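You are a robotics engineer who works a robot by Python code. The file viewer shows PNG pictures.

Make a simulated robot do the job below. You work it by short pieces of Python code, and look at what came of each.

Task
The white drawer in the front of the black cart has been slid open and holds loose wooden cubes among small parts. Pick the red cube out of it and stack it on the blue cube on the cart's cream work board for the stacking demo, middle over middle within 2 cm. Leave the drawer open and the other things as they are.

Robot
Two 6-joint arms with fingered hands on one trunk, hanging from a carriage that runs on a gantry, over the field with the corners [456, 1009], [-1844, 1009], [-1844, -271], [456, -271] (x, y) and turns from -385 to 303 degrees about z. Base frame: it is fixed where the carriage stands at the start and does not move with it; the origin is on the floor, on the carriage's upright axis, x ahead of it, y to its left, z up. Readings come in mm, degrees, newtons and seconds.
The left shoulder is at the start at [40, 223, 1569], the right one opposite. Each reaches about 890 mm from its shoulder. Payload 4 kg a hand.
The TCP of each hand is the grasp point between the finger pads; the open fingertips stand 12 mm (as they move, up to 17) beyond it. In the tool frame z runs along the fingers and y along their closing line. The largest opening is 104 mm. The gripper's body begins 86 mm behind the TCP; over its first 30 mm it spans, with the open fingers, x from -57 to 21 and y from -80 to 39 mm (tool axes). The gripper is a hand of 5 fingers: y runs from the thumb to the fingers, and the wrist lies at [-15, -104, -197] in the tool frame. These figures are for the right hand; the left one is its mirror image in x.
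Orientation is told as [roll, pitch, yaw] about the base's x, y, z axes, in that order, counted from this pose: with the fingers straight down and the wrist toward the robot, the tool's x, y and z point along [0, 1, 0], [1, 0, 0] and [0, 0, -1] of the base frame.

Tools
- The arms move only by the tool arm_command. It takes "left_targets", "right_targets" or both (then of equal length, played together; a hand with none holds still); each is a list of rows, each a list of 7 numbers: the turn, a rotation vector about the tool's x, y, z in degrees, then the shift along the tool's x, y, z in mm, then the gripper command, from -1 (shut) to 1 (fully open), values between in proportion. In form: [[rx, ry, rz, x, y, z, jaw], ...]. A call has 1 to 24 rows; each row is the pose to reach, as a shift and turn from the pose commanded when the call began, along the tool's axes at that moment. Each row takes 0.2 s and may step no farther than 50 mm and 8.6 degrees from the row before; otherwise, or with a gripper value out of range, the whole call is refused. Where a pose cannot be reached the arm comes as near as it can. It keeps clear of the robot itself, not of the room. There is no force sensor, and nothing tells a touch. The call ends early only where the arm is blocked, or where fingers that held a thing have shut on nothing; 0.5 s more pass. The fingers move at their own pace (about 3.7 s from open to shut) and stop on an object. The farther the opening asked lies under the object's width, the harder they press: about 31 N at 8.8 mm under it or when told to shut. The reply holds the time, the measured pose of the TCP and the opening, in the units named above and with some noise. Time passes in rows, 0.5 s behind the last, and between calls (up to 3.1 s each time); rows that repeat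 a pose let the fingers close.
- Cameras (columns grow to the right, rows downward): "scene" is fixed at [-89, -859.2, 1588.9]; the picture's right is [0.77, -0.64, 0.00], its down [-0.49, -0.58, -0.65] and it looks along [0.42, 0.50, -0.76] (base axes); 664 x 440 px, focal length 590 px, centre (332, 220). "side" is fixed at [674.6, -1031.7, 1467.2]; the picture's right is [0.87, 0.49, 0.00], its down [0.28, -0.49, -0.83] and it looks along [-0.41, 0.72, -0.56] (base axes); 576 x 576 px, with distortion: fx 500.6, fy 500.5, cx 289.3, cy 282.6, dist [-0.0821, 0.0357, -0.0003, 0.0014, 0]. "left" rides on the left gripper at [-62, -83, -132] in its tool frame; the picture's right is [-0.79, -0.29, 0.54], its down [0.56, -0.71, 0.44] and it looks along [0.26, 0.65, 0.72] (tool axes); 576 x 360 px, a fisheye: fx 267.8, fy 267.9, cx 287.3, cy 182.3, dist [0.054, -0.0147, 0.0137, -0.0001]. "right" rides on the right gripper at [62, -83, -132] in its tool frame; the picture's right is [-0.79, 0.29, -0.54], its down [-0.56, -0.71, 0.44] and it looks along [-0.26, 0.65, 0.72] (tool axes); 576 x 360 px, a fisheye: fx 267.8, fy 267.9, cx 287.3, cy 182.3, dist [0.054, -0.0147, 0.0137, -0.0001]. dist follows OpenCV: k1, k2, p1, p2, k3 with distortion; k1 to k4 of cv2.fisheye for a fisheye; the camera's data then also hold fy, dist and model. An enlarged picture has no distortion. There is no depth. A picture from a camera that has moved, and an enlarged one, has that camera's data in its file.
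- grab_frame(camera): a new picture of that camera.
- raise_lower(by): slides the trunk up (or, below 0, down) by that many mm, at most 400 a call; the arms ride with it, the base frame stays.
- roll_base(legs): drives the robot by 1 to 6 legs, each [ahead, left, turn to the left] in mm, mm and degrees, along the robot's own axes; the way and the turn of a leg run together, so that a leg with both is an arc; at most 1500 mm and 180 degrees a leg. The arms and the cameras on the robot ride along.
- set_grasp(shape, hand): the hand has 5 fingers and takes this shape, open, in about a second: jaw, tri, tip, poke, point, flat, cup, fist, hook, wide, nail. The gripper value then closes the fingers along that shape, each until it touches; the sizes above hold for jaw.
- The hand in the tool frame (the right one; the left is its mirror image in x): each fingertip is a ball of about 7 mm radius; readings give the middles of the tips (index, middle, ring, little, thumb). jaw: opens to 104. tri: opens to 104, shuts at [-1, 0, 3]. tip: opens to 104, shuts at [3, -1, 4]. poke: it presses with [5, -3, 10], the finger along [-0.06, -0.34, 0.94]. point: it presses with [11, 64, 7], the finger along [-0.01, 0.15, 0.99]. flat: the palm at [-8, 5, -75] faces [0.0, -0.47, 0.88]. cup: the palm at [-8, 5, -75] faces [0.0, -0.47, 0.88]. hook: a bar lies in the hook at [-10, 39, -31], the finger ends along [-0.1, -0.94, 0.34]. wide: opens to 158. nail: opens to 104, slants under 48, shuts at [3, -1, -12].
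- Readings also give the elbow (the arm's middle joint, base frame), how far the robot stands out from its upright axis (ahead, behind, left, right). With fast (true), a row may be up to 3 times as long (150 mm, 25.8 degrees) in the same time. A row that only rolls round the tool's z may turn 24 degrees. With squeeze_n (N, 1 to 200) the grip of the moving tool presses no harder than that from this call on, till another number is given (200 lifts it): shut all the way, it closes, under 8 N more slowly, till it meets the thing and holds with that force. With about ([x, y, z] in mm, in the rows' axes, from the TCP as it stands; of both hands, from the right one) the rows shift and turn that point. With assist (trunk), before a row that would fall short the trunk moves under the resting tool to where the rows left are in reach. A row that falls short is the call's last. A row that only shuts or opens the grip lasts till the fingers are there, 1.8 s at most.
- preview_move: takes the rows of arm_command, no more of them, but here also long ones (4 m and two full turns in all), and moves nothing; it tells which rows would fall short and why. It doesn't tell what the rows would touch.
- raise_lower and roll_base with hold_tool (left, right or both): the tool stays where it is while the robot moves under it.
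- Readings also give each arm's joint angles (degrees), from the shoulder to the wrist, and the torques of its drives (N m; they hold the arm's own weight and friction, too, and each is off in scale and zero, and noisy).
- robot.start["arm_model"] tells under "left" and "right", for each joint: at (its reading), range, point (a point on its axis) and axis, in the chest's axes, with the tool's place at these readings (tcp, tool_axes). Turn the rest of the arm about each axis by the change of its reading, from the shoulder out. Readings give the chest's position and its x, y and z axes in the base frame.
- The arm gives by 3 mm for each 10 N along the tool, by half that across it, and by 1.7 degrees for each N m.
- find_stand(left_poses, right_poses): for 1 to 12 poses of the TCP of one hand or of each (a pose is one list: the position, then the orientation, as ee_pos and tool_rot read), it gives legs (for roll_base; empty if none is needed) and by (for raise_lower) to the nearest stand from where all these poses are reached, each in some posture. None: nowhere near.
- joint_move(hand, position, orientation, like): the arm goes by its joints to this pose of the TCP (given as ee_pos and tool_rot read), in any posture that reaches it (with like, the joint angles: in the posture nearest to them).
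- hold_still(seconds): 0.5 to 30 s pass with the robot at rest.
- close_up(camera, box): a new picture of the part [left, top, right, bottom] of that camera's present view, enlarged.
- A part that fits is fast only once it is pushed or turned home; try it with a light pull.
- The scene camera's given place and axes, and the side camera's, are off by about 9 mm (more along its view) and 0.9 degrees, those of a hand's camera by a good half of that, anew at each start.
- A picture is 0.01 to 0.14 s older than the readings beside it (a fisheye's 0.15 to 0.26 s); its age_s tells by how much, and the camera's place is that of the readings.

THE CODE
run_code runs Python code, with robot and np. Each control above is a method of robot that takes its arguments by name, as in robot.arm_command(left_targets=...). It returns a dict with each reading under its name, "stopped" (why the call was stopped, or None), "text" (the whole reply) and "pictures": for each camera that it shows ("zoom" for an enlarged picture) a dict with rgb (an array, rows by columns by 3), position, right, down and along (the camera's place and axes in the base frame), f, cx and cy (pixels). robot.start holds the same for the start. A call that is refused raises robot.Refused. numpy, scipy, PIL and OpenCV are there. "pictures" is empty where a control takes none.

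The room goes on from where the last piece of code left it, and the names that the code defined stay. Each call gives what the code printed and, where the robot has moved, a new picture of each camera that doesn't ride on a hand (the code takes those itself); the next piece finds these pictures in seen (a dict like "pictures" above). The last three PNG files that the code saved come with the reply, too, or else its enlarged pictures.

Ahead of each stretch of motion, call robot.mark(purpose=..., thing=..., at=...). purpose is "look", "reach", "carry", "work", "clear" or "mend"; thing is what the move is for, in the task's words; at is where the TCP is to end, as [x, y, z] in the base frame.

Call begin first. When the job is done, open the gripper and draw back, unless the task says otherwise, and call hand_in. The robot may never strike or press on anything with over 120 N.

Request:
begin()

```text
The code runs in /workdir/runs/start0.
clock: 0.0
left_ee_pos: [600.0, -2.1, 982.0]
left_tool_rot: [0.0, 0.1, 0.1]
left_opening: 103.5
left_shape: jaw
left_fingertips: [[-10.7, 58.5, 3.6], [9.9, 58.8, 4.2], [30.6, 59.3, -0.6], [55.4, 55.9, -18.4], [0.1, -58.6, 2.5]]
left_joint angles: [27.9, -15.0, 0.0, 47.5, 156.7, 40.4, -164.3]
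left_joint torques: [16.07, -6.47, 0.17, 5.96, 0.78, -0.72, 0.12]
left_elbow: [223.6, 132.7, 1288.5]
right_ee_pos: [394.9, -455.2, 1162.7]
right_tool_rot: [0.0, 0.1, 0.0]
right_opening: 103.5
right_shape: jaw
right_fingertips: [[11.5, 58.0, 3.4], [-10.1, 58.6, 3.7], [-31.1, 59.0, 0.4], [-55.2, 54.9, -17.4], [0.1, -59.0, 2.3]]
right_joint angles: [-40.5, 77.4, 0.0, 119.2, 22.1, -34.0, 58.5]
right_joint torques: [6.28, 12.19, -0.31, 2.09, -0.87, 0.44, -0.05]
right_elbow: [16.1, -559.4, 1488.9]
trunk travel left (down, up): [-742.0, 58.0]
robot x, y, heading: [-0.3, 2.5, -0.1]
stands out: [676.0, 94.0, 291.0, 633.0]
chest position: [0.2, 0.6, 1568.7]
chest axes: [[1.0, 0.0, 0.0], [0.0, 1.0, 0.0], [0.0, 0.0, 1.0]]
at 0 s; pictures: scene, side
```

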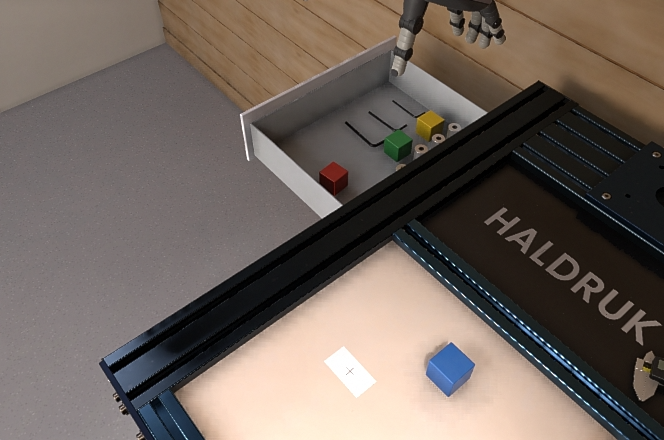

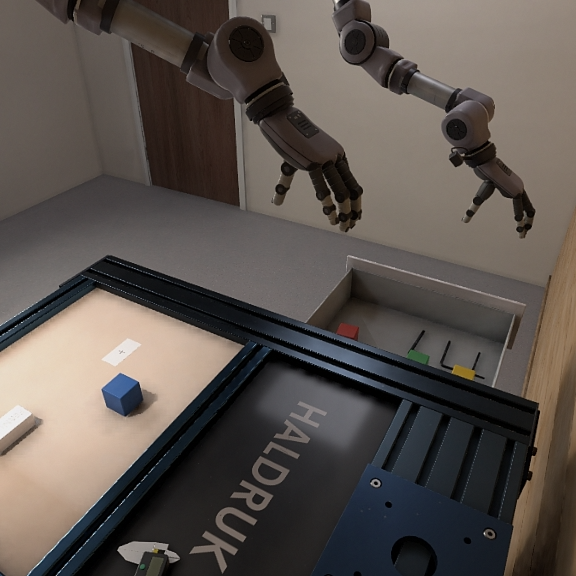

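```python
import numpy as np, cv2
from PIL import Image
print(robot.start.keys())
print(robot.start['arm_model'])
for k,v in robot.start['pictures'].items():
    print(k,{a:b for a,b in v.items() if a!='rgb'})
z1=robot.close_up(camera='scene',box=[290,135,390,215])
z2=robot.close_up(camera='scene',box=[400,330,500,410])
z3=robot.close_up(camera='side',box=[300,280,400,380])
for z in (z1,z2,z3):
    p=z['pictures']['zoom']; print({a:b for a,b in p.items() if a!='rgb'},p['rgb'].shape)
```

```text
dict_keys(['stopped', 'text', 'clock', 'left_ee_pos', 'left_tool_rot', 'left_opening', 'left_shape', 'left_fingertips', 'left_joint angles', 'left_joint torques', 'left_elbow', 'right_ee_pos', 'right_tool_rot', 'right_opening', 'right_shape', 'right_fingertips', 'right_joint angles', 'right_joint torques', 'right_elbow', 'trunk travel left (down, up)', 'robot x, y, heading', 'stands out', 'chest position', 'chest axes', 'pictures', 'arm_model'])
{'left': {'at': [27.86, -15.02, 0.0, 47.49, 156.73, 40.42, -164.3], 'range': [[-66.0, 170.0], [-23.0, 147.0], [0.0, 0.0], [2.0, 144.0], [-164.0, 164.0], [-115.0, 115.0], [-172.0, 172.0]], 'point': [[40.0, 152.4, 0.0], [40.0, 223.0, 0.0], [86.6, 196.2, -88.1], [222.1, 133.8, -279.7], [308.6, 110.7, -331.3], [496.1, 13.7, -390.3], [529.2, 13.7, -434.2]], 'axis': [[0.0, -1.0, 0.0], [0.8841, 0.0, 0.4673], [0.0, 0.0, 0.0], [-0.1211, -0.9658, 0.2292], [-0.9567, 0.1752, 0.2324], [0.2158, 0.9627, 0.1629], [-0.6017, -0.0003, 0.7987]], 'slides': [False, False, False, False, False, False, False], 'tcp': [600.5, -1.3, -587.5], 'tool_axes': [[-0.0003, 1.0, 0.0001], [1.0, 0.0003, -0.0001], [-0.0001, 0.0001, -1.0]]}, 'right': {'at': [-40.55, 77.36, 0.0, 119.25, 22.11, -34.01, 58.46], 'range': [[-66.0, 170.0], [-23.0, 147.0], [0.0, 0.0], [2.0, 144.0], [-164.0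, 164.0], [-115.0, 115.0], [-172.0, 172.0]], 'point': [[40.0, -152.3, 0.0], [40.0, -223.0, 0.0], [25.3, -323.7, -17.1], [14.1, -558.8, -76.9], [93.9, -537.4, -138.9], [290.4, -470.0, -208.9], [323.5, -470.0, -252.8]], 'axis': [[0.0, -1.0, 0.0], [-0.7599, 0.0, 0.6501], [0.0, 0.0, 0.0], [0.6343, -0.2188, 0.7415], [0.7325, 0.4767, -0.486], [0.6807, -0.5231, 0.5129], [0.6018, 0.0, -0.7987]], 'slides': [False, False, False, False, False, False, False], 'tcp': [394.8, -455.0, -406.1], 'tool_axes': [[0.0, 1.0, 0.0], [1.0, 0.0, 0.0], [0.0, 0.0, -1.0]]}}
scene {'position': array([ -89. , -859.2, 1588.9]), 'right': array([ 0.7657, -0.6431,  0.    ]), 'down': array([-0.4902, -0.5837, -0.6473]), 'along': array([ 0.4163,  0.4956, -0.7623]), 'f': 590.2, 'cx': 332.0, 'cy': 220.0, 'age_s': 0.111}
right {'position': array([ 313.2, -394.5, 1294.5]), 'right': array([ 0.2886, -0.7889,  0.5426]), 'down': array([-0.7062, -0.5581, -0.4357]), 'along': array([ 0.6465, -0.2574, -0.7181]), 'f': 267.8, 'cx': 287.3, 'cy': 182.3, 'fy': 267.9, 'dist': array([ 0.054 , -0.0147,  0.0137, -0.0001]), 'model': 'fisheye', 'age_s': 0.198}
left {'position': array([ 518. ,  -62. , 1112.1]), 'right': array([-0.2881, -0.7884, -0.5436]), 'down': array([-0.7056,  0.5586, -0.4361]), 'along': array([ 0.6474,  0.2579, -0.7172]), 'f': 267.8, 'cx': 287.3, 'cy': 182.3, 'fy': 267.9, 'dist': array([ 0.054 , -0.0147,  0.0137, -0.0001]), 'model': 'fisheye', 'age_s': 0.174}
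side {'position': array([  674.6, -1031.7,  1467.2]), 'right': array([0.8705, 0.4921, 0.    ]), 'down': array([ 0.2759, -0.488 , -0.8281]), 'along': array([-0.4075,  0.7209, -0.5606]), 'f': 500.6, 'cx': 289.3, 'cy': 282.6, 'fy': 500.5, 'dist': array([-0.0821,  0.0357, -0.0003,  0.0014,  0.    ]), 'model': 'radial', 'age_s': 0.112}
{'position': array([ -89. , -859.2, 1588.9]), 'right': array([ 0.7657, -0.6431,  0.    ]), 'down': array([-0.4902, -0.5837, -0.6473]), 'along': array([ 0.4163,  0.4956, -0.7623]), 'f': 3245.9, 'cx': 288.0, 'cy': 467.5, 'age_s': 0.111} (440, 664, 3)
{'position': array([ -89. , -859.2, 1588.9]), 'right': array([ 0.7657, -0.6431,  0.    ]), 'down': array([-0.4902, -0.5837, -0.6473]), 'along': array([ 0.4163,  0.4956, -0.7623]), 'f': 3245.9, 'cx': -317.0, 'cy': -605.0, 'age_s': 0.111} (440, 664, 3)
{'position': array([  674.6, -1031.7,  1467.2]), 'right': array([0.8705, 0.4921, 0.    ]), 'down': array([ 0.2759, -0.488 , -0.8281]), 'along': array([-0.4075,  0.7209, -0.5606]), 'f': 2866.0, 'cx': -61.6, 'cy': 14.6, 'age_s': 0.112} (576, 576, 3)
at 0 s; pictures: 002_zoom.png, 003_zoom.png, 004_zoom.png
```

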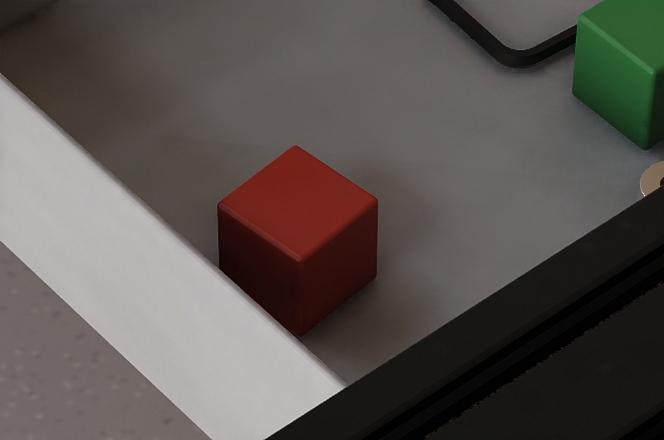

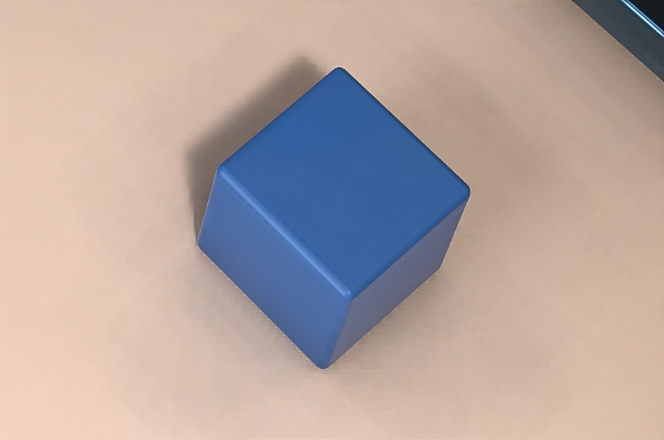

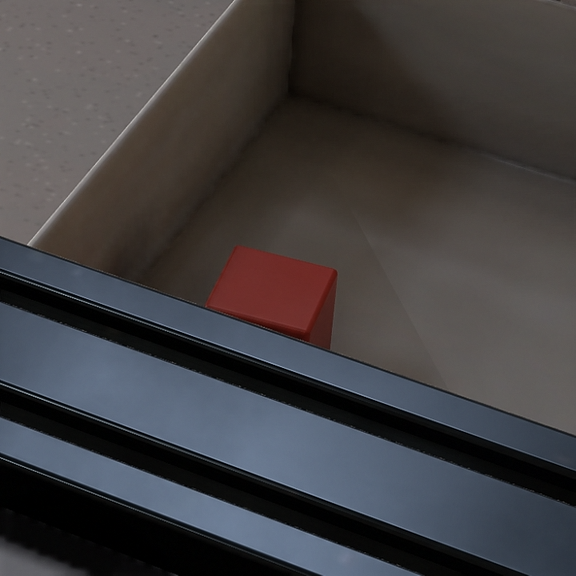

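```python
z4=robot.close_up(camera='side',box=[75,345,175,445])
L0=robot.grab_frame(camera='left')['pictures']['left']
R0=robot.grab_frame(camera='right')['pictures']['right']
Image.fromarray(z4['pictures']['zoom']['rgb']).save('a.png')
Image.fromarray(L0['rgb']).resize((1152,720),Image.LANCZOS).save('b.png')
Image.fromarray(R0['rgb']).resize((1152,720),Image.LANCZOS).save('c.png')
```

```text
at 0 s; pictures: a.png, b.png, c.png
```

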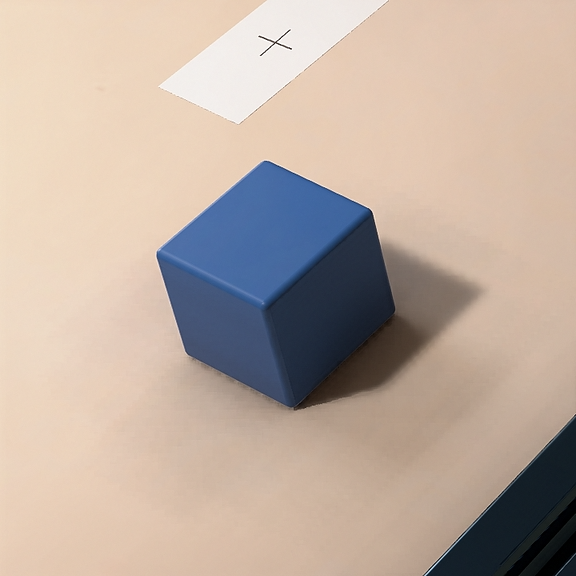

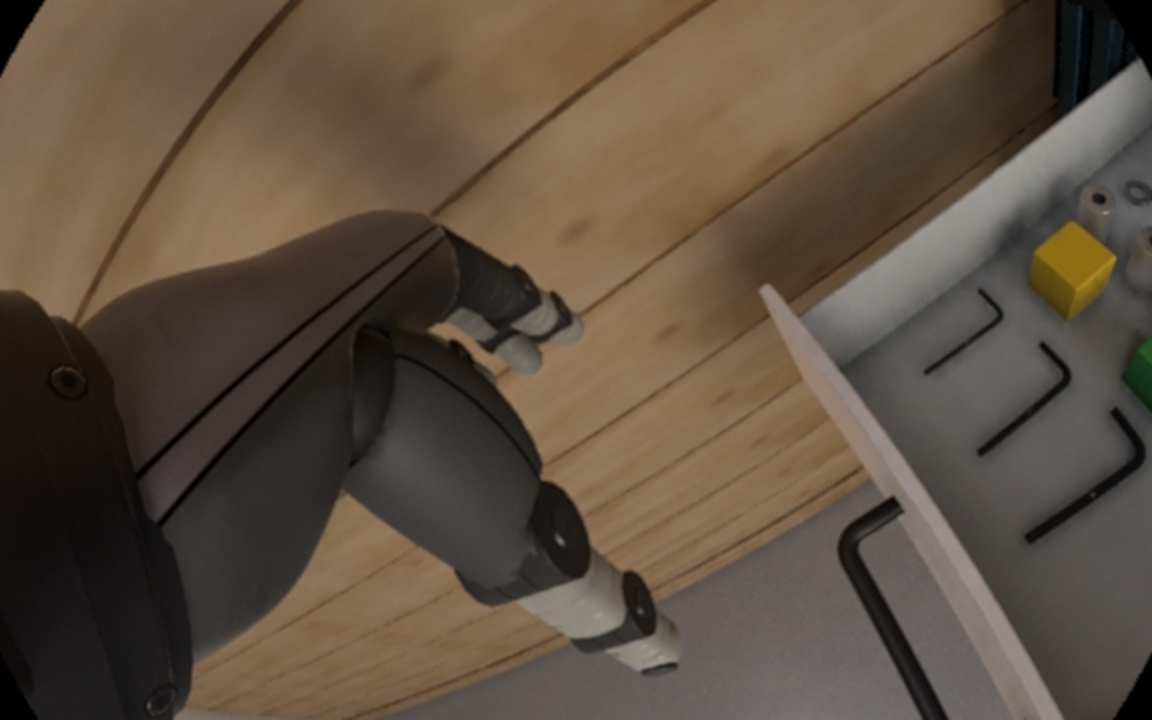

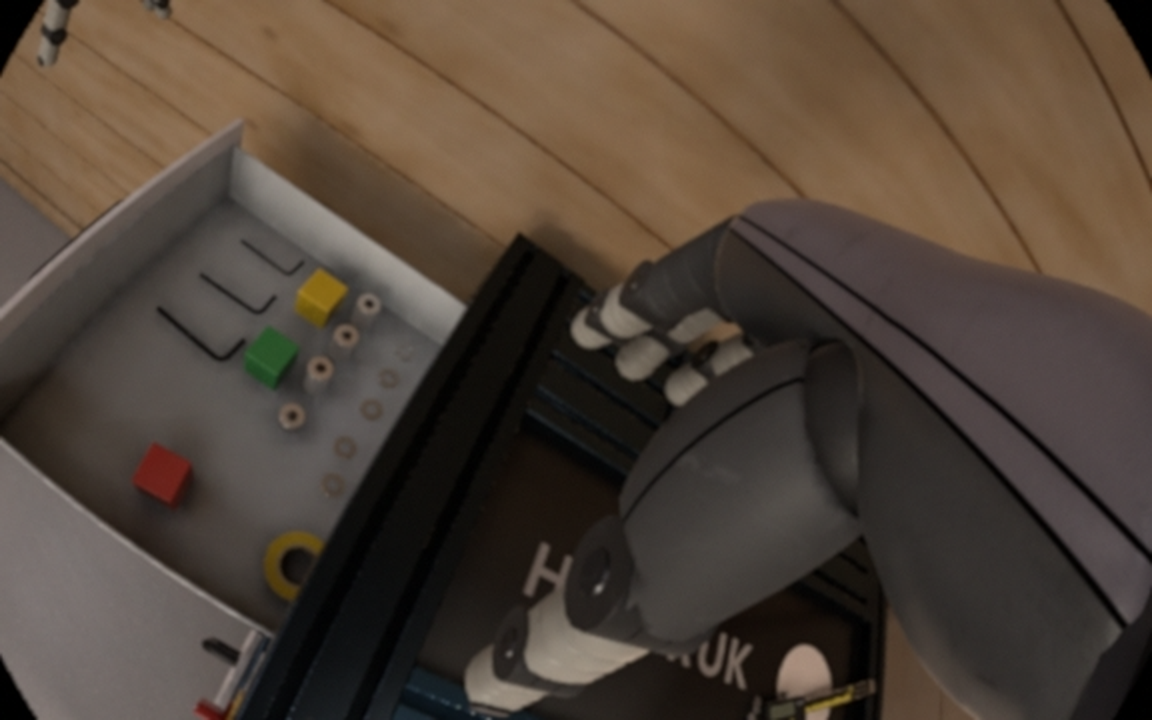

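```python
def ray(p,u,v):
    f=p['f']; fy=p.get('fy',f)
    K=np.array([[f,0,p['cx']],[0,fy,p['cy']],[0,0,1.]])
    m=p.get('model')
    pt=np.array([[[u,v]]],float)
    if m=='fisheye': x,y=cv2.fisheye.undistortPoints(pt,K,np.array(p['dist'],float))[0,0]
    elif m=='radial': x,y=cv2.undistortPoints(pt,K,np.array(p['dist'],float))[0,0]
    else: x,y=(u-p['cx'])/f,(v-p['cy'])/fy
    d=x*np.array(p['right'])+y*np.array(p['down'])+np.array(p['along'])
    return np.array(p['position'],float),d/np.linalg.norm(d)
def proj(p,X):
    X=np.atleast_2d(np.array(X,float))-p['position']
    c=np.stack([X@p['right'],X@p['down'],X@p['along']],1)
    f=p['f']; fy=p.get('fy',f)
    K=np.array([[f,0,p['cx']],[0,fy,p['cy']],[0,0,1.]])
    m=p.get('model')
    if m=='fisheye': return cv2.fisheye.projectPoints(c[None],np.zeros(3),np.zeros(3),K,np.array(p['dist'],float))[0][0]
    if m=='radial': return cv2.projectPoints(c,np.zeros(3),np.zeros(3),K,np.array(p['dist'],float))[0][:,0]
    return np.stack([c[:,0]/c[:,2]*f+p['cx'],c[:,1]/c[:,2]*fy+p['cy']],1)
def tri(*obs):
    A=np.zeros((3,3));b=np.zeros(3);rs=[]
    for p,u,v in obs:
        o,d=ray(p,u,v);M=np.eye(3)-np.outer(d,d);A+=M;b+=M@o;rs.append((o,M))
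    X=np.linalg.solve(A,b)
    return X.round(1),[round(float(np.linalg.norm(M@(X-o))),1) for o,M in rs]
def onz(p,u,v,z):
    o,d=ray(p,u,v);return (o+d*(z-o[2])/d[2]).round(1)
Z1,Z2,Z3,Z4=[z['pictures']['zoom'] for z in (z1,z2,z3,z4)]
SC=robot.start['pictures']['scene'];SD=robot.start['pictures']['side']
print('red')
# scene: top back (296,145) [+x,+y], left (218,203) [-x,+y], front(301,262) [-x,-y], right (378,200) [+x,-y]
print(tri((Z1,296,145),(Z3,338,269)))
print(tri((Z1,218,203),(Z3,237,245)))
print(tri((Z1,301,262),(Z3,205,305)))
print(tri((Z1,378,200),(Z3,308,333)))
print('blue')
print(tri((Z2,339,65),(Z4,373,209)))
print(tri((Z2,217,168),(Z4,267,159)))
print(tri((Z2,350,297),(Z4,156,252)))
print(tri((Z2,472,190),(Z4,264,307)))
print('bottom',tri((Z2,324,371),(Z4,186,355)),tri((Z2,441,266),(Z4,292,409)))
print('cross',tri((SC,350,371),(Z4,275,43)))
print('cart corner',tri((SC,100,360),(SD,107,256)),tri((SC,541,81),(SD,539,402),(R0,260,117)))
print('drawer front',tri((SC,241,113),(SD,348,256)),tri((SC,395,36),(SD,525,305),(R0,121,60),(L0,383,143)))
zr=robot.close_up(camera='right',box=[30,190,130,290])
za=robot.close_up(camera='scene',box=[220,20,560,240])
zb=robot.close_up(camera='side',box=[290,210,550,470])
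```

```text
red
(array([ 411.8, -270.5,  831.2]), [8.6, 8.6])
(array([ 374.9, -274.9,  830.8]), [8.8, 8.8])
(array([ 379.2, -311.7,  830.6]), [8.0, 8.0])
(array([ 416.2, -307. ,  830.6]), [8.6, 8.6])
blue
(array([ 240.4, -691.7,  956. ]), [5.7, 5.7])
(array([ 202.9, -691.5,  955.2]), [5.7, 5.7])
(array([ 203. , -729.4,  955.2]), [5.6, 5.6])
(array([ 240.5, -729.6,  955.5]), [5.6, 5.6])
bottom (array([ 203.4, -729.6,  918. ]), [5.9, 5.9]) (array([ 240.7, -729.6,  918.6]), [5.8, 5.8])
cross (array([ 135.4, -630.1,  918.7]), [6.7, 6.7])
cart corner (array([ -92.1, -438. ,  938.6]), [10.2, 10.2]) (array([ 754. , -423.5,  931.4]), [14.7, 8.9, 10.6])
drawer front (array([ 318.6, -123.6,  897. ]), [11.1, 11.1]) (array([701.4, -99.9, 881.5]), [21.1, 11.1, 7.6, 7.9])
at 0 s; pictures: 008_zoom.png, 009_zoom.png, 010_zoom.png
```

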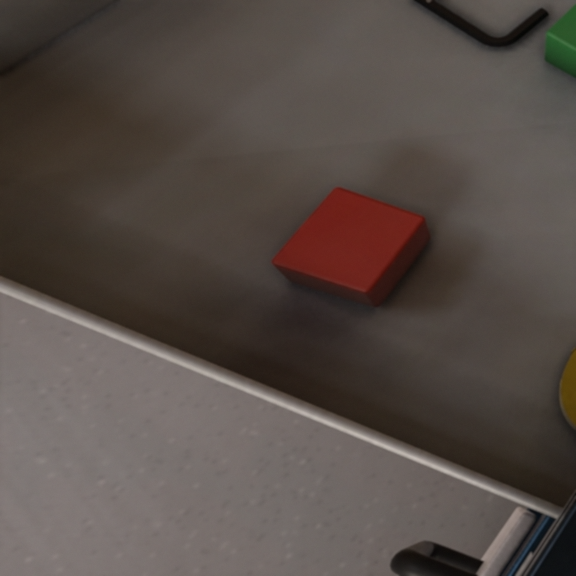

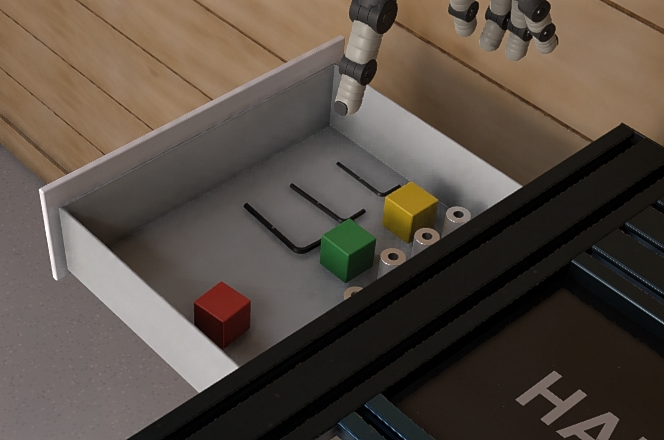

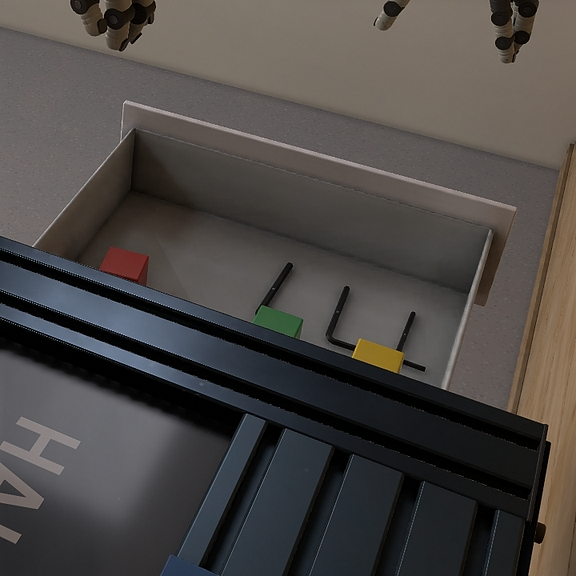

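```python
ZR=zr['pictures']['zoom'];ZA=za['pictures']['zoom'];ZB=zb['pictures']['zoom']
ZC=robot.close_up(camera='scene',box=[375,0,525,100])['pictures']['zoom']
ZD=robot.close_up(camera='side',box=[260,135,380,255])['pictures']['zoom']
ZE=robot.close_up(camera='side',box=[445,150,545,250])['pictures']['zoom']
from scipy.spatial.transform import Rotation as Rot
R_ref=np.array([[0,1,0],[1,0,0],[0,0,-1.]]).T
def Rtool(rpy): return Rot.from_euler('xyz',rpy,degrees=True).as_matrix()@R_ref
def rpy_of(R): return Rot.from_matrix(R@R_ref.T).as_euler('xyz',degrees=True)
S=robot.start
tips={h:np.array(S[h+'_ee_pos'])+np.array(S[h+'_fingertips'])@Rtool(S[h+'_tool_rot']).T for h in('left','right')}
print(tips)
for n,Z,h in(('a',ZC,'left'),('b',ZD,'right'),('c',ZE,'left')):
    im=Z['rgb'].copy()
    for X,(u,v) in zip(tips[h],proj(Z,tips[h])):
        r=7*Z['f']/np.linalg.norm(X-Z['position'])
        cv2.circle(im,(int(u),int(v)),int(r),(0,255,0),1)
    print(proj(Z,tips[h]).round())
    Image.fromarray(im).save(n+'.png')
```

```text
{'left': array([[ 658.51221364,  -12.69789312,  978.29790377],
       [ 658.77521177,    7.90259728,  977.69738109],
       [ 659.24745951,   28.60345304,  982.49650111],
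       [ 655.83525252,   53.39753538, 1000.30240812],
       [ 541.39564066,   -2.10228385,  979.60228005]]), 'right': array([[ 452.89397754, -443.7       , 1159.19877613],
       [ 453.49345303, -465.3       , 1158.89772939],
       [ 453.89921201, -486.3       , 1162.19702624],
       [ 449.8302851 , -510.4       , 1180.00415497],
       [ 335.89607561, -455.1       , 1160.50297788]])}
[[-126.  -42.]
 [-155.  -58.]
 [-183.  -86.]
 [-223. -140.]
 [-342.   33.]]
[[474. 385.]
 [446. 416.]
 [418. 436.]
 [371. 410.]
 [105. 311.]]
[[460. 489.]
 [469. 467.]
 [481. 434.]
 [494. 364.]
 [144. 403.]]
at 0 s; pictures: a.png, b.png, c.png
```

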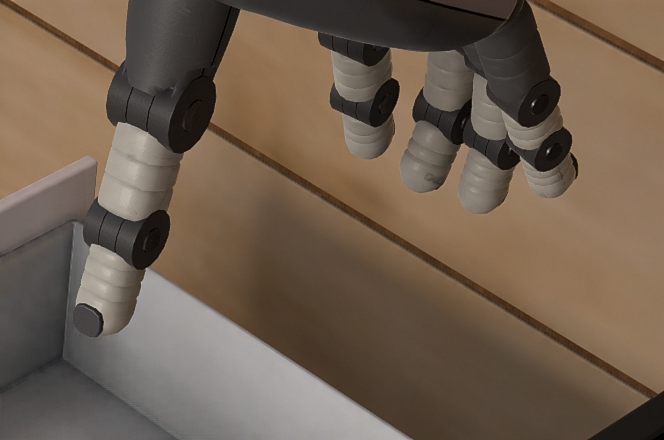

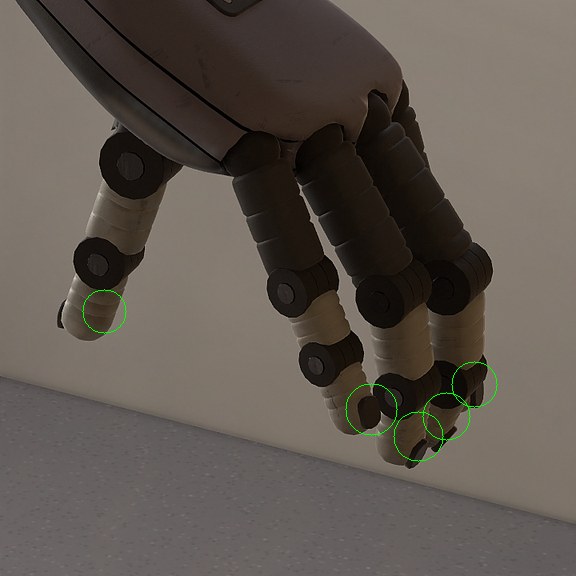

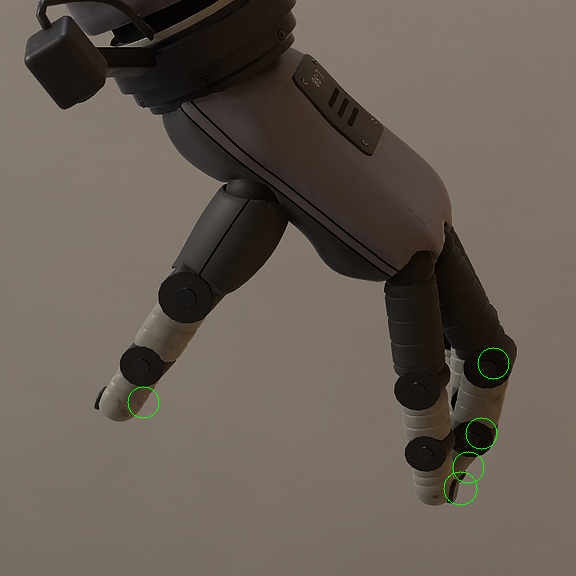

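```python
from scipy.optimize import least_squares
print(proj(ZC,tips['right']).round(), proj(R0,tips['right']).round()*2, proj(L0,tips['left']).round()*2)
base={'scene':SC,'side':SD,'right':R0,'left':L0}
def corr(p,c):
    q=dict(p);Rm=Rot.from_rotvec(np.radians(c[3:6])).as_matrix()
    q['position']=np.array(p['position'])+c[:3]
    for k in('right','down','along'): q[k]=Rm@np.array(p[k])
    return q
known=[('scene',ZC,(108,307),tips['right'][4]),('scene',ZC,(368,135),tips['right'][0]),('scene',ZC,(424,168),tips['right'][1]),('scene',ZC,(483,189),tips['right'][2]),('scene',ZC,(549,174),tips['right'][3]),
('side',ZD,(87,317),tips['right'][4]),('side',ZD,(353,411),tips['right'][3]),('side',ZD,(401,440),tips['right'][2]),('side',ZE,(119,404),tips['left'][4]),('side',ZE,(433,488),tips['left'][0]),
('right',R0,(246,341),tips['right'][4]),('right',R0,(297,164),tips['right'][0]),('right',R0,(319,179),tips['right'][1]),
('left',L0,(327,324),tips['left'][4]),('left',L0,(281,163),tips['left'][0]),('left',L0,(261,177),tips['left'][1])]
pts={
'r++':[('scene',Z1,296,145),('side',Z3,338,269),('right',ZR,338,186)],
'r-+':[('scene',Z1,218,203),('side',Z3,237,245),('right',ZR,272,263)],
'r--':[('scene',Z1,301,262),('side',Z3,205,305),('right',ZR,367,294)],
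'r+-':[('scene',Z1,378,200),('side',Z3,308,333),('right',ZR,426,217)],
'b++':[('scene',Z2,339,65),('side',Z4,373,209)],
'b-+':[('scene',Z2,217,168),('side',Z4,267,159)],
'b--':[('scene',Z2,350,297),('side',Z4,156,252)],
'b+-':[('scene',Z2,472,190),('side',Z4,264,307)],
'b--0':[('scene',Z2,324,371),('side',Z4,186,355)],
'cross':[('scene',SC,350,371),('side',Z4,275,43)],
'cartA':[('scene',SC,100,360),('side',SD,107,256)],
'cartB':[('scene',ZA,622,123),('side',ZB,547,424),('right',R0,260,117)],
'frontL':[('scene',ZA,39,188),('side',ZB,126,100)],
'frontR':[('scene',ZA,341,35),('side',ZB,516,206),('right',R0,120,59.5),('left',L0,380.5,143.5)],
'wallL':[('scene',ZA,62,208),('side',ZB,134,128)],
'wallR':[('scene',ZA,335,63),('side',ZB,492,229)],
'floorR':[('scene',ZA,330,125),('right',R0,114,99)],
'key1':[('scene',ZA,246,205),('side',ZB,290,265),('right',R0,80,155),('left',L0,514.5,269.5)],
'key2':[('scene',ZA,292,185),('side',ZB,346,288),('right',R0,101,137.5),('left',L0,490,226.5)],
'key3':[('scene',ZA,338,163),('side',ZB,413,313),('right',R0,121,120.5),('left',L0,463,186.5)],
}
names=list(pts);cams=list(base)
X0=np.array([tri(*[(o[1],o[2],o[3]) for o in pts[n]])[0] for n in names])
def res(x):
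    C={c:x[6*i:6*i+6] for i,c in enumerate(cams)};X=x[24:].reshape(-1,3);r=[]
    for c in cams:
        s=(6,0.55) if c in('scene','side') else (3.5,0.35)
        r+=list(C[c][:3]/s[0])+list(C[c][3:]/s[1])
    for c,p,uv,P in known:
        o,d=ray(corr(p,C[c]),*uv);r+=list(np.cross(P-o,d)/1.2)
    for n,P in zip(names,X):
        for c,p,u,v in pts[n]:
            o,d=ray(corr(p,C[c]),u,v);r+=list(np.cross(P-o,d)/(0.7 if n[0] in 'rb' else 1.5))
    return np.array(r)
sol=least_squares(res,np.r_[np.zeros(24),X0.ravel()],loss='soft_l1')
C={c:sol.x[6*i:6*i+6] for i,c in enumerate(cams)};XP=dict(zip(names,sol.x[24:].reshape(-1,3)))
for c in C:print(c,C[c].round(2))
for n in names:print(n,XP[n].round(1))
print(np.abs(sol.fun).max(),np.sqrt((sol.fun**2).mean()))
```

```text
[[318. 181.]
 [375. 214.]
 [433. 236.]
 [502. 224.]
 [ 54. 352.]] [[590. 332.]
 [634. 364.]
 [678. 388.]
 [752. 412.]
 [504. 658.]] [[556. 330.]
 [516. 360.]
 [468. 384.]
 [394. 406.]
 [644. 656.]]
scene [-6.66  0.05  1.41 -0.4   0.85  0.51]
side [ 0.25 -0.94  1.63  0.04 -0.05 -0.45]
right [ 6.82 -3.27 -6.83  0.37  0.37 -0.11]
left [-0.75  2.39  0.81 -0.05 -0.06  0.14]
r++ [ 406.7 -246.1  802.7]
r-+ [ 368.3 -251.3  803. ]
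r-- [ 372.6 -289.5  803.1]
r+- [ 411.2 -284.2  802.5]
b++ [ 230.5 -684.7  941.2]
b-+ [ 192.3 -684.7  940.9]
b-- [ 192.4 -723.6  941.4]
b+- [ 230.5 -723.7  941.3]
b--0 [ 192.4 -723.8  902.9]
cross [ 123.3 -621.6  902.8]
cartA [-110.5 -422.7  920.2]
cartB [ 754.2 -416.   917.2]
frontL [310.  -90.6 869.9]
frontR [704.  -91.1 870.2]
wallL [ 325.6 -101.3  844.1]
wallR [691.2 -98.4 843.7]
floorR [ 685.8 -102.3  765.8]
key1 [ 522.8 -147.8  766.8]
key2 [ 582.4 -154.2  766.4]
key3 [ 647.  -158.4  765.9]
1.9527039019622006 0.4206344929002496
at 0 s; pictures: none, as the robot has not moved
```

```python
ZRc=corr(ZR,C['right'])
print('wall top',onz(ZRc,0,284,844),onz(ZRc,280,397,844),onz(ZRc,555,510,844))
print('wall top scene',onz(corr(Z1,C['scene']),0,74,844),onz(corr(Z1,C['scene']),345,384,844))
print('tape',onz(corr(R0,C['right']),133,280,780),'green',onz(corr(R0,C['right']),134,177,803))
cmd={'p':np.array([394.9,-455.1,1162.6]),'R':Rtool([0,0,0]),'g':1.0}
def rows_for(poses):
    out=[]
    for p,R,g in poses:
        rv=Rot.from_matrix(cmd['R'].T@R).as_rotvec(degrees=True)
        out.append([float(a) for a in np.r_[rv,cmd['R'].T@(np.array(p)-cmd['p']),g]])
    return out
for yaw in (0,-45,-90):
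    poses=[([390,-290,1000],Rtool([0,0,5]),.3),([390,-268,880],Rtool([0,0,7]),.3),([390,-268,788],Rtool([0,0,7]),.3),([385,-275,980],Rtool([0,0,7]),.3),([300,-480,1030],Rtool([0,0,yaw/2]),.3),([211,-704,1020],Rtool([0,0,yaw]),.3),([211,-704,965],Rtool([0,0,yaw]),.3),([211,-690,1100],Rtool([0,0,yaw]),.3)]
    r=robot.preview_move(right_targets=rows_for(poses));print(yaw,r['text'])
```

```text
wall top [ 324.4 -207.1  844. ] [ 325.3 -302.   844. ] [ 325.6 -413.7  844. ]
wall top scene [ 326.  -190.1  844. ] [ 326.  -367.3  844. ]
tape [ 379.9 -381.6  780. ] green [ 537.9 -278.5  803. ]
0 right hand would fall short: row 6, 7, 8 (row 6: the arm can't take that pose from this posture; short by 83.0 mm and 0.0 degrees; the last pose is in reach with the trunk moved by 50.0 mm; with assist the robot looks for a place from which the rows are in reach)
right fingertips at the last pose, as now bent (base frame): [[269.0, -679.0, 1097.0], [270.0, -700.0, 1096.0], [270.0, -721.0, 1100.0], [266.0, -745.0, 1118.0], [152.0, -690.0, 1098.0]]
-45 right hand would fall short: row 8 (row 8: joint 1 at its end (1 is at the shoulder); short by 53.0 mm and 0.0 degrees; the last pose is in reach with the trunk moved by -650.0 mm; with assist the robot looks for a place from which the rows are in reach)
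right fingertips at the last pose, as now bent (base frame): [[260.0, -723.0, 1097.0], [246.0, -739.0, 1096.0], [231.0, -754.0, 1100.0], [211.0, -768.0, 1118.0], [169.0, -648.0, 1098.0]]
-90 right hand would fall short: row 8 (row 8: the arm can't take that pose from this posture; short by 35.0 mm and 0.0 degrees; the last pose is in reach with the trunk moved by 50.0 mm; with assist the robot looks for a place from which the rows are in reach)
right fingertips at the last pose, as now bent (base frame): [[222.0, -748.0, 1097.0], [201.0, -749.0, 1096.0], [180.0, -749.0, 1100.0], [156.0, -745.0, 1118.0], [211.0, -631.0, 1098.0]]
at 0 s; pictures: scene, side
```

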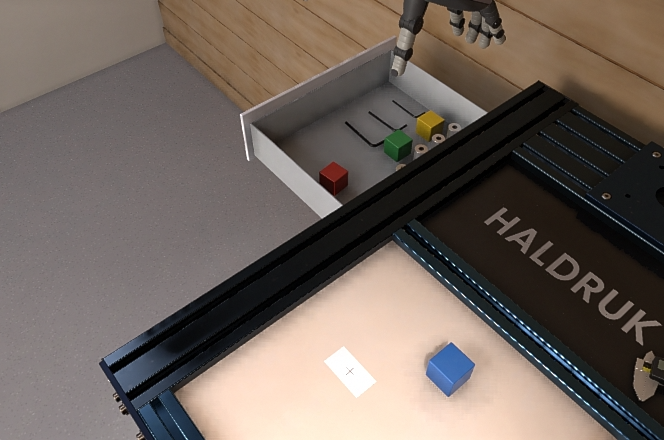

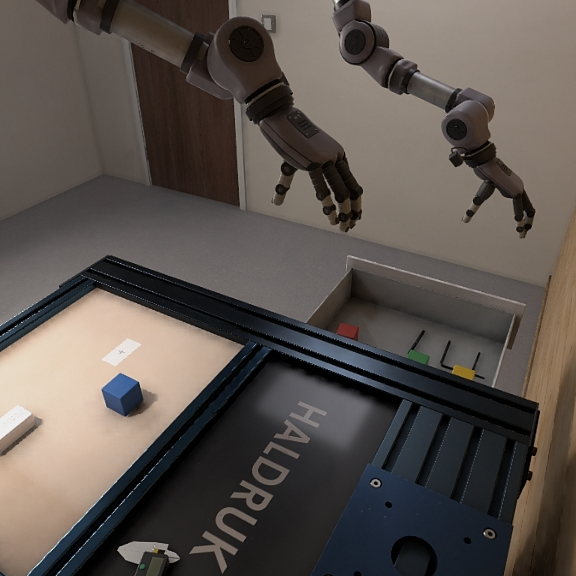

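```python
AM=robot.start['arm_model']['right'];chest=np.array(S['chest position'])
q0=np.array(AM['at']);idx=[0,1,3,4,5,6]
def fk(q,full=False):
    R=np.eye(3);t=np.zeros(3);P=[]
    for i in range(7):
        a=np.array(AM['axis'][i]);p=np.array(AM['point'][i]);P.append(R@p+t+chest)
        if i==2: continue
        Ri=Rot.from_rotvec(a/np.linalg.norm(a)*np.radians(q[i]-q0[i])).as_matrix()
        t=R@(p-Ri@p)+t;R=R@Ri
    o=(R@np.array(AM['tcp'])+t+chest,R@np.array(AM['tool_axes']).T)
    return o+(P,) if full else o
lo=np.array([AM['range'][i][0] for i in idx]);hi=np.array([AM['range'][i][1] for i in idx])
def ik(p,R,q):
    def f(x):
        qq=q.copy();qq[idx]=x;a,b=fk(qq)
        return np.r_[a-p,5*Rot.from_matrix(R.T@b).as_rotvec(degrees=True)]
    s=least_squares(f,np.clip(q[idx],lo+1e-3,hi-1e-3),bounds=(lo,hi));qq=q.copy();qq[idx]=s.x
    return qq,np.linalg.norm(s.fun)
def trace(way,q,n=6,show=True):
    for (a,ra),(b,rb) in zip(way[:-1],way[1:]):
        for s in np.linspace(0,1,n+1)[1:]:
            p=np.array(a)*(1-s)+np.array(b)*s;r=np.array(ra)*(1-s)+np.array(rb)*s
            q,e=ik(p,Rtool(r),q)
            if show and (s==1 or abs(s-.5)<1e-6): print(p.round(),r.round(),q.round(),round(e,1),'elbow',fk(q,True)[2][3].round())
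    return q
qg=trace([([395,-455,1163],[0,0,0]),([390,-290,1000],[0,0,5]),([390,-268,880],[0,0,7]),([390,-268,788],[0,0,7]),([385,-275,980],[0,0,7])],q0.copy())
for yaw in (0,-45,-90):
    print(yaw)
    trace([([385,-275,980],[0,0,7]),([320,-490,1020],[0,0,yaw/2]),([211,-704,1010],[0,0,yaw]),([211,-704,965],[0,0,yaw]),([211,-704,1060],[0,0,yaw])],qg)
```

```text
[ 392. -372. 1082.] [0. 0. 2.] [-19.  28.   0. 117.  20. -59.  11.] 0.0 elbow [ -30. -384. 1271.]
[ 390. -290. 1000.] [0. 0. 5.] [-16.   6.   0. 106.   8. -53.  -4.] 0.0 elbow [ -23. -257. 1231.]
[ 390. -279.  940.] [0. 0. 6.] [-13.   3.   0.  93.   8. -43.  -8.] 0.0 elbow [ -10. -242. 1227.]
[ 390. -268.  880.] [0. 0. 7.] [ -9.   1.   0.  78.  10. -33. -13.] 0.0 elbow [  14. -231. 1224.]
[ 390. -268.  834.] [0. 0. 7.] [ -5.   1.   0.  64.  13. -24. -17.] 0.0 elbow [  43. -231. 1223.]
[ 390. -268.  788.] [0. 0. 7.] [  3.   2.   0.  46.  24. -14. -28.] 0.0 elbow [  90. -232. 1227.]
[ 388. -272.  884.] [0. 0. 7.] [-10.   2.   0.  80.  10. -33. -13.] 0.0 elbow [  10. -234. 1225.]
[ 385. -275.  980.] [0. 0. 7.] [-16.   3.   0. 103.   8. -50.  -8.] 0.0 elbow [ -24. -242. 1230.]
0
[ 352. -382. 1000.] [0. 0. 4.] [-24.  25.   0. 106.  20. -44.   5.] 0.0 elbow [ -59. -365. 1270.]
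[ 320. -490. 1020.] [0. 0. 0.] [-35.  47.   0. 103.  29. -28.  20.] 0.0 elbow [ -69. -474. 1359.]
[ 266. -597. 1015.] [0. 0. 0.] [-46.  63.   0.  91.  55.  -7.   8.] 0.0 elbow [ -52. -528. 1438.]
[ 211. -704. 1010.] [0. 0. 0.] [-36.  68.   0.  60. 144. -28. -80.] 0.0 elbow [ -10. -542. 1447.]
[ 211. -704.  988.] [0. 0. 0.] [-29.  63.   0.  55. 134. -31. -78.] 0.0 elbow [  -9. -528. 1416.]
[ 211. -704.  965.] [0. 0. 0.] [-21.  58.   0.  48. 128. -35. -81.] 0.0 elbow [   4. -514. 1387.]
[ 211. -704. 1012.] [0. 0. 0.] [-37.  69.   0.  61. 145. -28. -81.] 0.0 elbow [ -10. -543. 1450.]
[ 211. -704. 1060.] [0. 0. 0.] [-46.  78.   0.  62. 164. -28. -87.] 13.0 elbow [  11. -560. 1499.]
-45
[ 352. -382. 1000.] [ 0.  0. -8.] [-24.  20.   0. 106.   8. -46.  18.] 0.0 elbow [ -61. -341. 1260.]
[ 320. -490. 1020.] [  0.   0. -22.] [-33.  39.   0. 103.   5. -39.  50.] 0.0 elbow [ -79. -438. 1327.]
[ 266. -597. 1015.] [  0.   0. -34.] [-43.  53.   0.  91.  -2. -26.  80.] 0.0 elbow [ -80. -498. 1398.]
[ 211. -704. 1010.] [  0.   0. -45.] [-46.  58.   0.  74.  -4. -13.  97.] 0.0 elbow [ -70. -514. 1419.]
[ 211. -704.  988.] [  0.   0. -45.] [-39.  52.   0.  71.   4. -14.  82.] 0.0 elbow [ -69. -495. 1387.]
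[ 211. -704.  965.] [  0.   0. -45.] [-34.  48.   0.  66.   9. -14.  71.] 0.0 elbow [ -61. -479. 1361.]
[ 211. -704. 1012.] [  0.   0. -45.] [-47.  59.   0.  74.  -5. -13.  99.] 0.0 elbow [ -70. -516. 1423.]
[ 211. -704. 1060.] [  0.   0. -45.] [-66.  78.   0.  72. -53. -11. 172.] 10.6 elbow [ -11. -560. 1513.]
-90
[ 352. -382. 1000.] [  0.   0. -19.] [-23.  16.   0. 105.  -3. -48.  31.] 0.0 elbow [ -59. -317. 1252.]
[ 320. -490. 1020.] [  0.   0. -45.] [-28.  31.   0. 103.  -7. -55.  68.] 0.0 elbow [ -70. -399. 1293.]
[ 266. -597. 1015.] [  0.   0. -68.] [-34.  44.   0.  96.  -2. -56.  96.] 0.0 elbow [ -71. -463. 1347.]
[ 211. -704. 1010.] [  0.   0. -90.] [-34.  52.   0.  82.  11. -56. 110.] 0.0 elbow [ -51. -494. 1377.]
[ 211. -704.  988.] [  0.   0. -90.] [-29.  47.   0.  76.   8. -54. 106.] 0.0 elbow [ -45. -476. 1350.]
[ 211. -704.  965.] [  0.   0. -90.] [-24.  44.   0.  70.   5. -51. 103.] 0.0 elbow [ -35. -459. 1329.]
[ 211. -704. 1012.] [  0.   0. -90.] [-34.  53.   0.  82.  11. -56. 111.] 0.0 elbow [ -52. -497. 1380.]
[ 211. -704. 1060.] [  0.   0. -90.] [-52.  71.   0.  93.  19. -54. 129.] 0.0 elbow [ -30. -547. 1475.]
at 0 s; pictures: none, as the robot has not moved
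```

```python
from scipy.special import comb
def bez(P,n=400):
    P=np.array(P,float);k=len(P)-1;t=np.linspace(0,1,n)[:,None]
    return sum(comb(k,i)*t**i*(1-t)**(k-i)*P[i] for i in range(k+1))
def ease(n,a=.25,b=.35):
    t=(np.arange(n)+.5)/n;v=np.minimum(1,np.minimum(t/a,(1-t)/b));v=np.sin(v*np.pi/2);return np.cumsum(v)/v.sum()
def along(curve,s):
    L=np.r_[0,np.cumsum(np.linalg.norm(np.diff(curve,axis=0),axis=1))]
    return np.stack([np.interp(s*L[-1],L,curve[:,i]) for i in range(3)],1)
def show(r):
    for k in('stopped','clock','right_ee_pos','right_tool_rot','right_opening','right_fingertips','right_joint angles','right_joint torques','chest position'):print(k,r.get(k))
def go(poses,**kw):
    r=robot.arm_command(right_targets=rows_for(poses),**kw)
    cmd['p'],cmd['R'],cmd['g']=np.array(poses[-1][0],float),poses[-1][1],poses[-1][2]
    show(r);return r
red=np.mean([XP[k] for k in('r++','r-+','r--','r+-')],0)
robot.mark(purpose='reach',thing='red cube',at=[float(red[0]),float(red[1]),790.0])
r=robot.set_grasp(shape='tri',hand='right');show(r)
s=ease(12)
P=along(bez([cmd['p'],[392,-340,1110],[red[0],red[1],1010],[red[0],red[1],865]]),s)
print(np.linalg.norm(np.diff(np.vstack([cmd['p'],P]),axis=0),axis=1).round())
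r=go([(p,Rtool([0,0,7*t]),1-.72*min(1,1.3*t)) for p,t in zip(P,s)])
print(r['pictures'].keys())
R1=robot.grab_frame(camera='right')['pictures']['right']
Image.fromarray(R1['rgb']).resize((1152,720),Image.LANCZOS).save('a.png')
print(proj(corr(R1,C['right']),[XP[k] for k in('r++','r-+','r--','r+-')])*2)
```

```text
stopped None
clock 0.9
right_ee_pos [394.9, -455.3, 1162.7]
right_tool_rot [0.0, 0.1, 0.0]
right_opening 103.8
right_fingertips [[11.5, 58.0, 3.4], [-10.1, 58.6, 3.7], [-26.1, -6.8, -49.7], [-42.3, -10.6, -54.8], [0.1, -59.0, 2.3]]
right_joint angles [-40.5, 77.4, 0.0, 119.3, 22.1, -34.0, 58.5]
right_joint torques [6.61, 11.56, -0.37, 2.27, -0.84, 0.46, -0.06]
chest position [0.2, 0.6, 1568.7]
[10. 28. 38. 40. 40. 40. 40. 40. 38. 32. 21.  7.]
stopped None
clock 3.8
right_ee_pos [389.1, -268.9, 865.2]
right_tool_rot [0.0, 0.1, 7.2]
right_opening 67.8
right_fingertips [[9.8, 39.7, 4.2], [-10.0, 40.3, 3.3], [-25.9, -6.7, -55.0], [-41.7, -10.3, -62.3], [0.4, -41.5, 2.4]]
right_joint angles [-8.1, 1.5, 0.0, 74.3, 11.1, -29.8, -14.2]
right_joint torques [6.3, 1.6, -0.39, 5.24, -0.71, 0.63, 0.0]
chest position [0.1, 0.6, 1568.8]
dict_keys([])
[[468.95894787 448.31839776]
 [428.21418585 533.77436628]
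 [516.48058895 582.68160166]
 [547.42780406 496.64128622]]
at 4 s; pictures: scene, side, a.png
```

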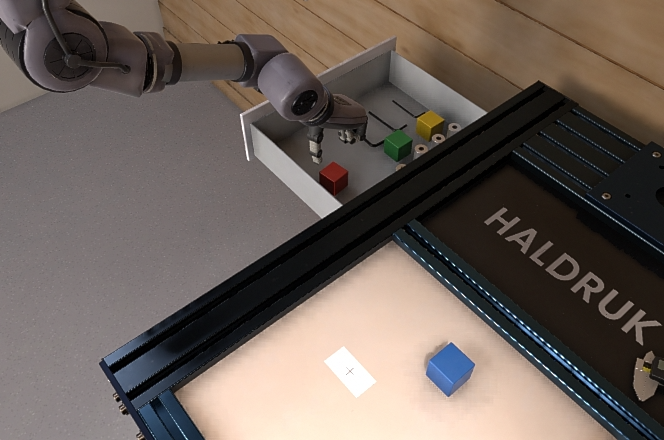

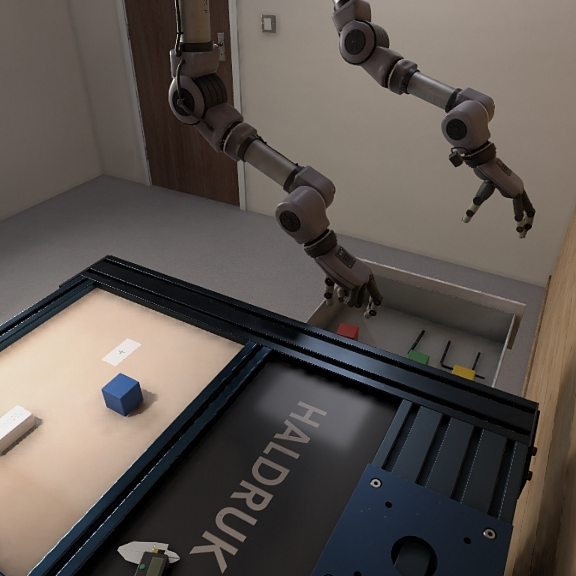

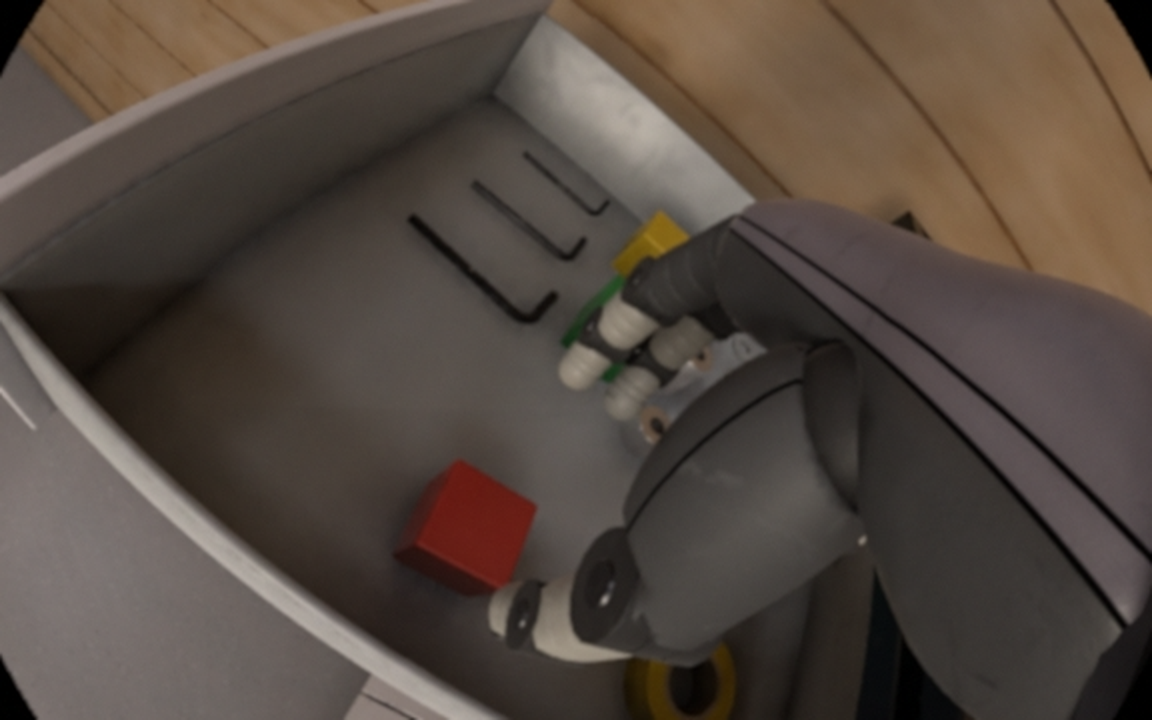

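```python
r1=r
ZR1=robot.close_up(camera='right',box=[180,160,340,320])['pictures']['zoom']
ZS1=robot.close_up(camera='scene',box=[280,110,400,200])['pictures']['zoom']
ZD1=robot.close_up(camera='side',box=[300,255,400,355])['pictures']['zoom']
t1=np.array(r1['right_ee_pos'])+np.array(r1['right_fingertips'])@Rtool(r1['right_tool_rot']).T
print(proj(corr(ZR1,C['right']),t1).round(),proj(corr(ZS1,C['scene']),t1).round(),proj(corr(ZD1,C['side']),t1).round())
```

```text
[[407.  72.]
 [483. 119.]
 [759. 266.]
 [888. 334.]
 [315. 483.]] [[356. 125.]
 [397. 147.]
 [343. 112.]
 [371. 122.]
 [222. 247.]] [[397. 315.]
 [385. 346.]
 [251. 203.]
 [228. 208.]
 [168. 274.]]
at 4 s; pictures: 022_zoom.png, 023_zoom.png, 024_zoom.png
```

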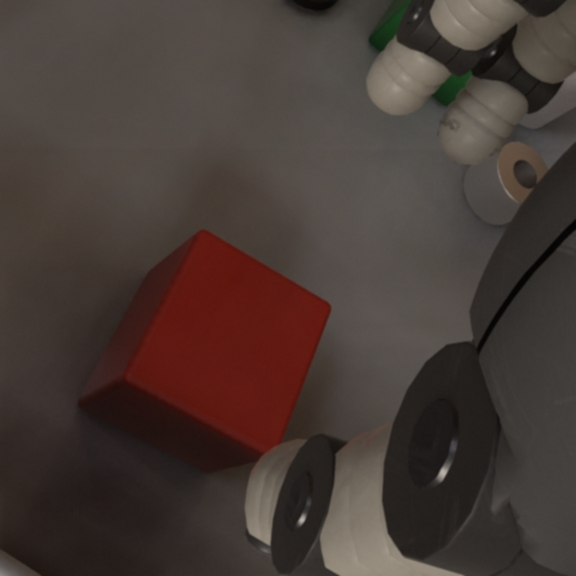

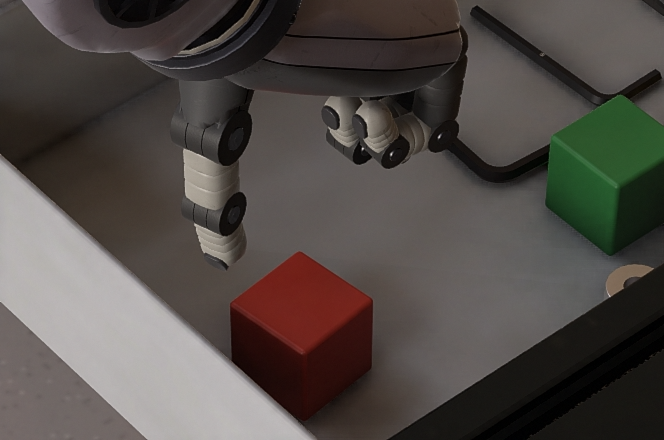

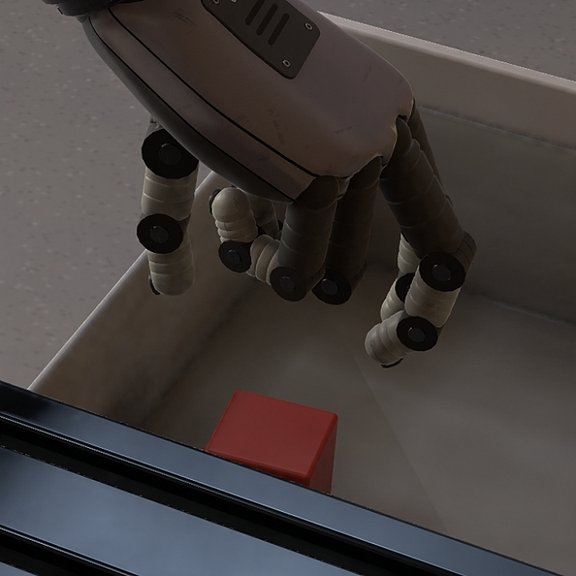

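```python
known+=[('scene',ZS1,(222,245),t1[4]),('side',ZD1,(384,345),t1[1]),('side',ZD1,(171,275),t1[4]),('right',ZR1,(397,86),t1[0]),('right',ZR1,(469,133),t1[1])]
pts['r++'].append(('right',ZR1,202,228));pts['r-+'].append(('right',ZR1,124,378));pts['r+-'].append(('right',ZR1,333,305))
pts['r-+0']=[('right',ZR1,77,404),('scene',ZS1,232,366)]
for k,uv in(('key1',(206,109)),('key2',(237,92)),('key3',(262.5,76.5)),('floorR',(247,47.5))): pts[k].append(('right',R1)+uv)
def corr(p,c):
    q=dict(p);A=np.stack([p['right'],p['down'],p['along']],1)
    Rm=Rot.from_rotvec(A@np.radians(c[3:6])).as_matrix()
    q['position']=np.array(p['position'])+A@c[:3]
    for k in('right','down','along'): q[k]=Rm@np.array(p[k])
    return q
names=list(pts)
X0=np.array([tri(*[(o[1],o[2],o[3]) for o in pts[n]])[0] for n in names])
sol=least_squares(res,np.r_[np.zeros(24),X0.ravel()],loss='soft_l1')
C={c:sol.x[6*i:6*i+6] for i,c in enumerate(cams)};XP=dict(zip(names,sol.x[24:].reshape(-1,3)))
for c in C:print(c,C[c].round(2))
for n in names:print(n,XP[n].round(1))
print(np.abs(sol.fun).max(),np.sqrt((sol.fun**2).mean()))
red=np.mean([XP[k] for k in('r++','r-+','r--','r+-')],0);blue=np.mean([XP[k] for k in('b++','b-+','b--','b+-')],0);print(red,blue)
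```

```text
scene [-4.07  0.93 -8.08 -1.02 -0.77 -0.1 ]
side [ 0.89 -0.08 -4.8   0.05  0.27  0.28]
right [ 4.37 -3.64  9.94 -0.64 -0.81 -0.04]
left [-1.82  1.55  0.14 -0.16 -0.15  0.19]
r++ [ 405.1 -245.2  800.6]
r-+ [ 366.6 -250.3  801. ]
r-- [ 371.1 -288.9  801.4]
r+- [ 409.8 -283.7  800.8]
b++ [ 229.2 -686.1  940.9]
b-+ [ 190.8 -686.   940.7]
b-- [ 191.  -725.1  941.2]
b+- [ 229.2 -725.2  941. ]
b--0 [ 190.9 -725.3  902.5]
cross [ 121.3 -622.8  902.5]
cartA [-113.8 -423.   920.3]
cartB [ 754.9 -415.6  915.1]
frontL [308.2 -89.  868.5]
frontR [703.7 -89.9 868.3]
wallL [323.7 -99.7 842.5]
wallR [691.1 -96.4 841. ]
floorR [686.3 -99.6 760.8]
key1 [ 521.7 -146.   763.9]
key2 [ 581.6 -152.5  763.3]
key3 [ 646.4 -156.8  763. ]
r-+0 [ 365.9 -250.   765.6]
3.149419928888584 0.5332083640212224
[ 388.14396752 -267.03706989  800.95188693] [ 210.06016124 -705.59476787  940.97291755]
at 4 s; pictures: none, as the robot has not moved
```

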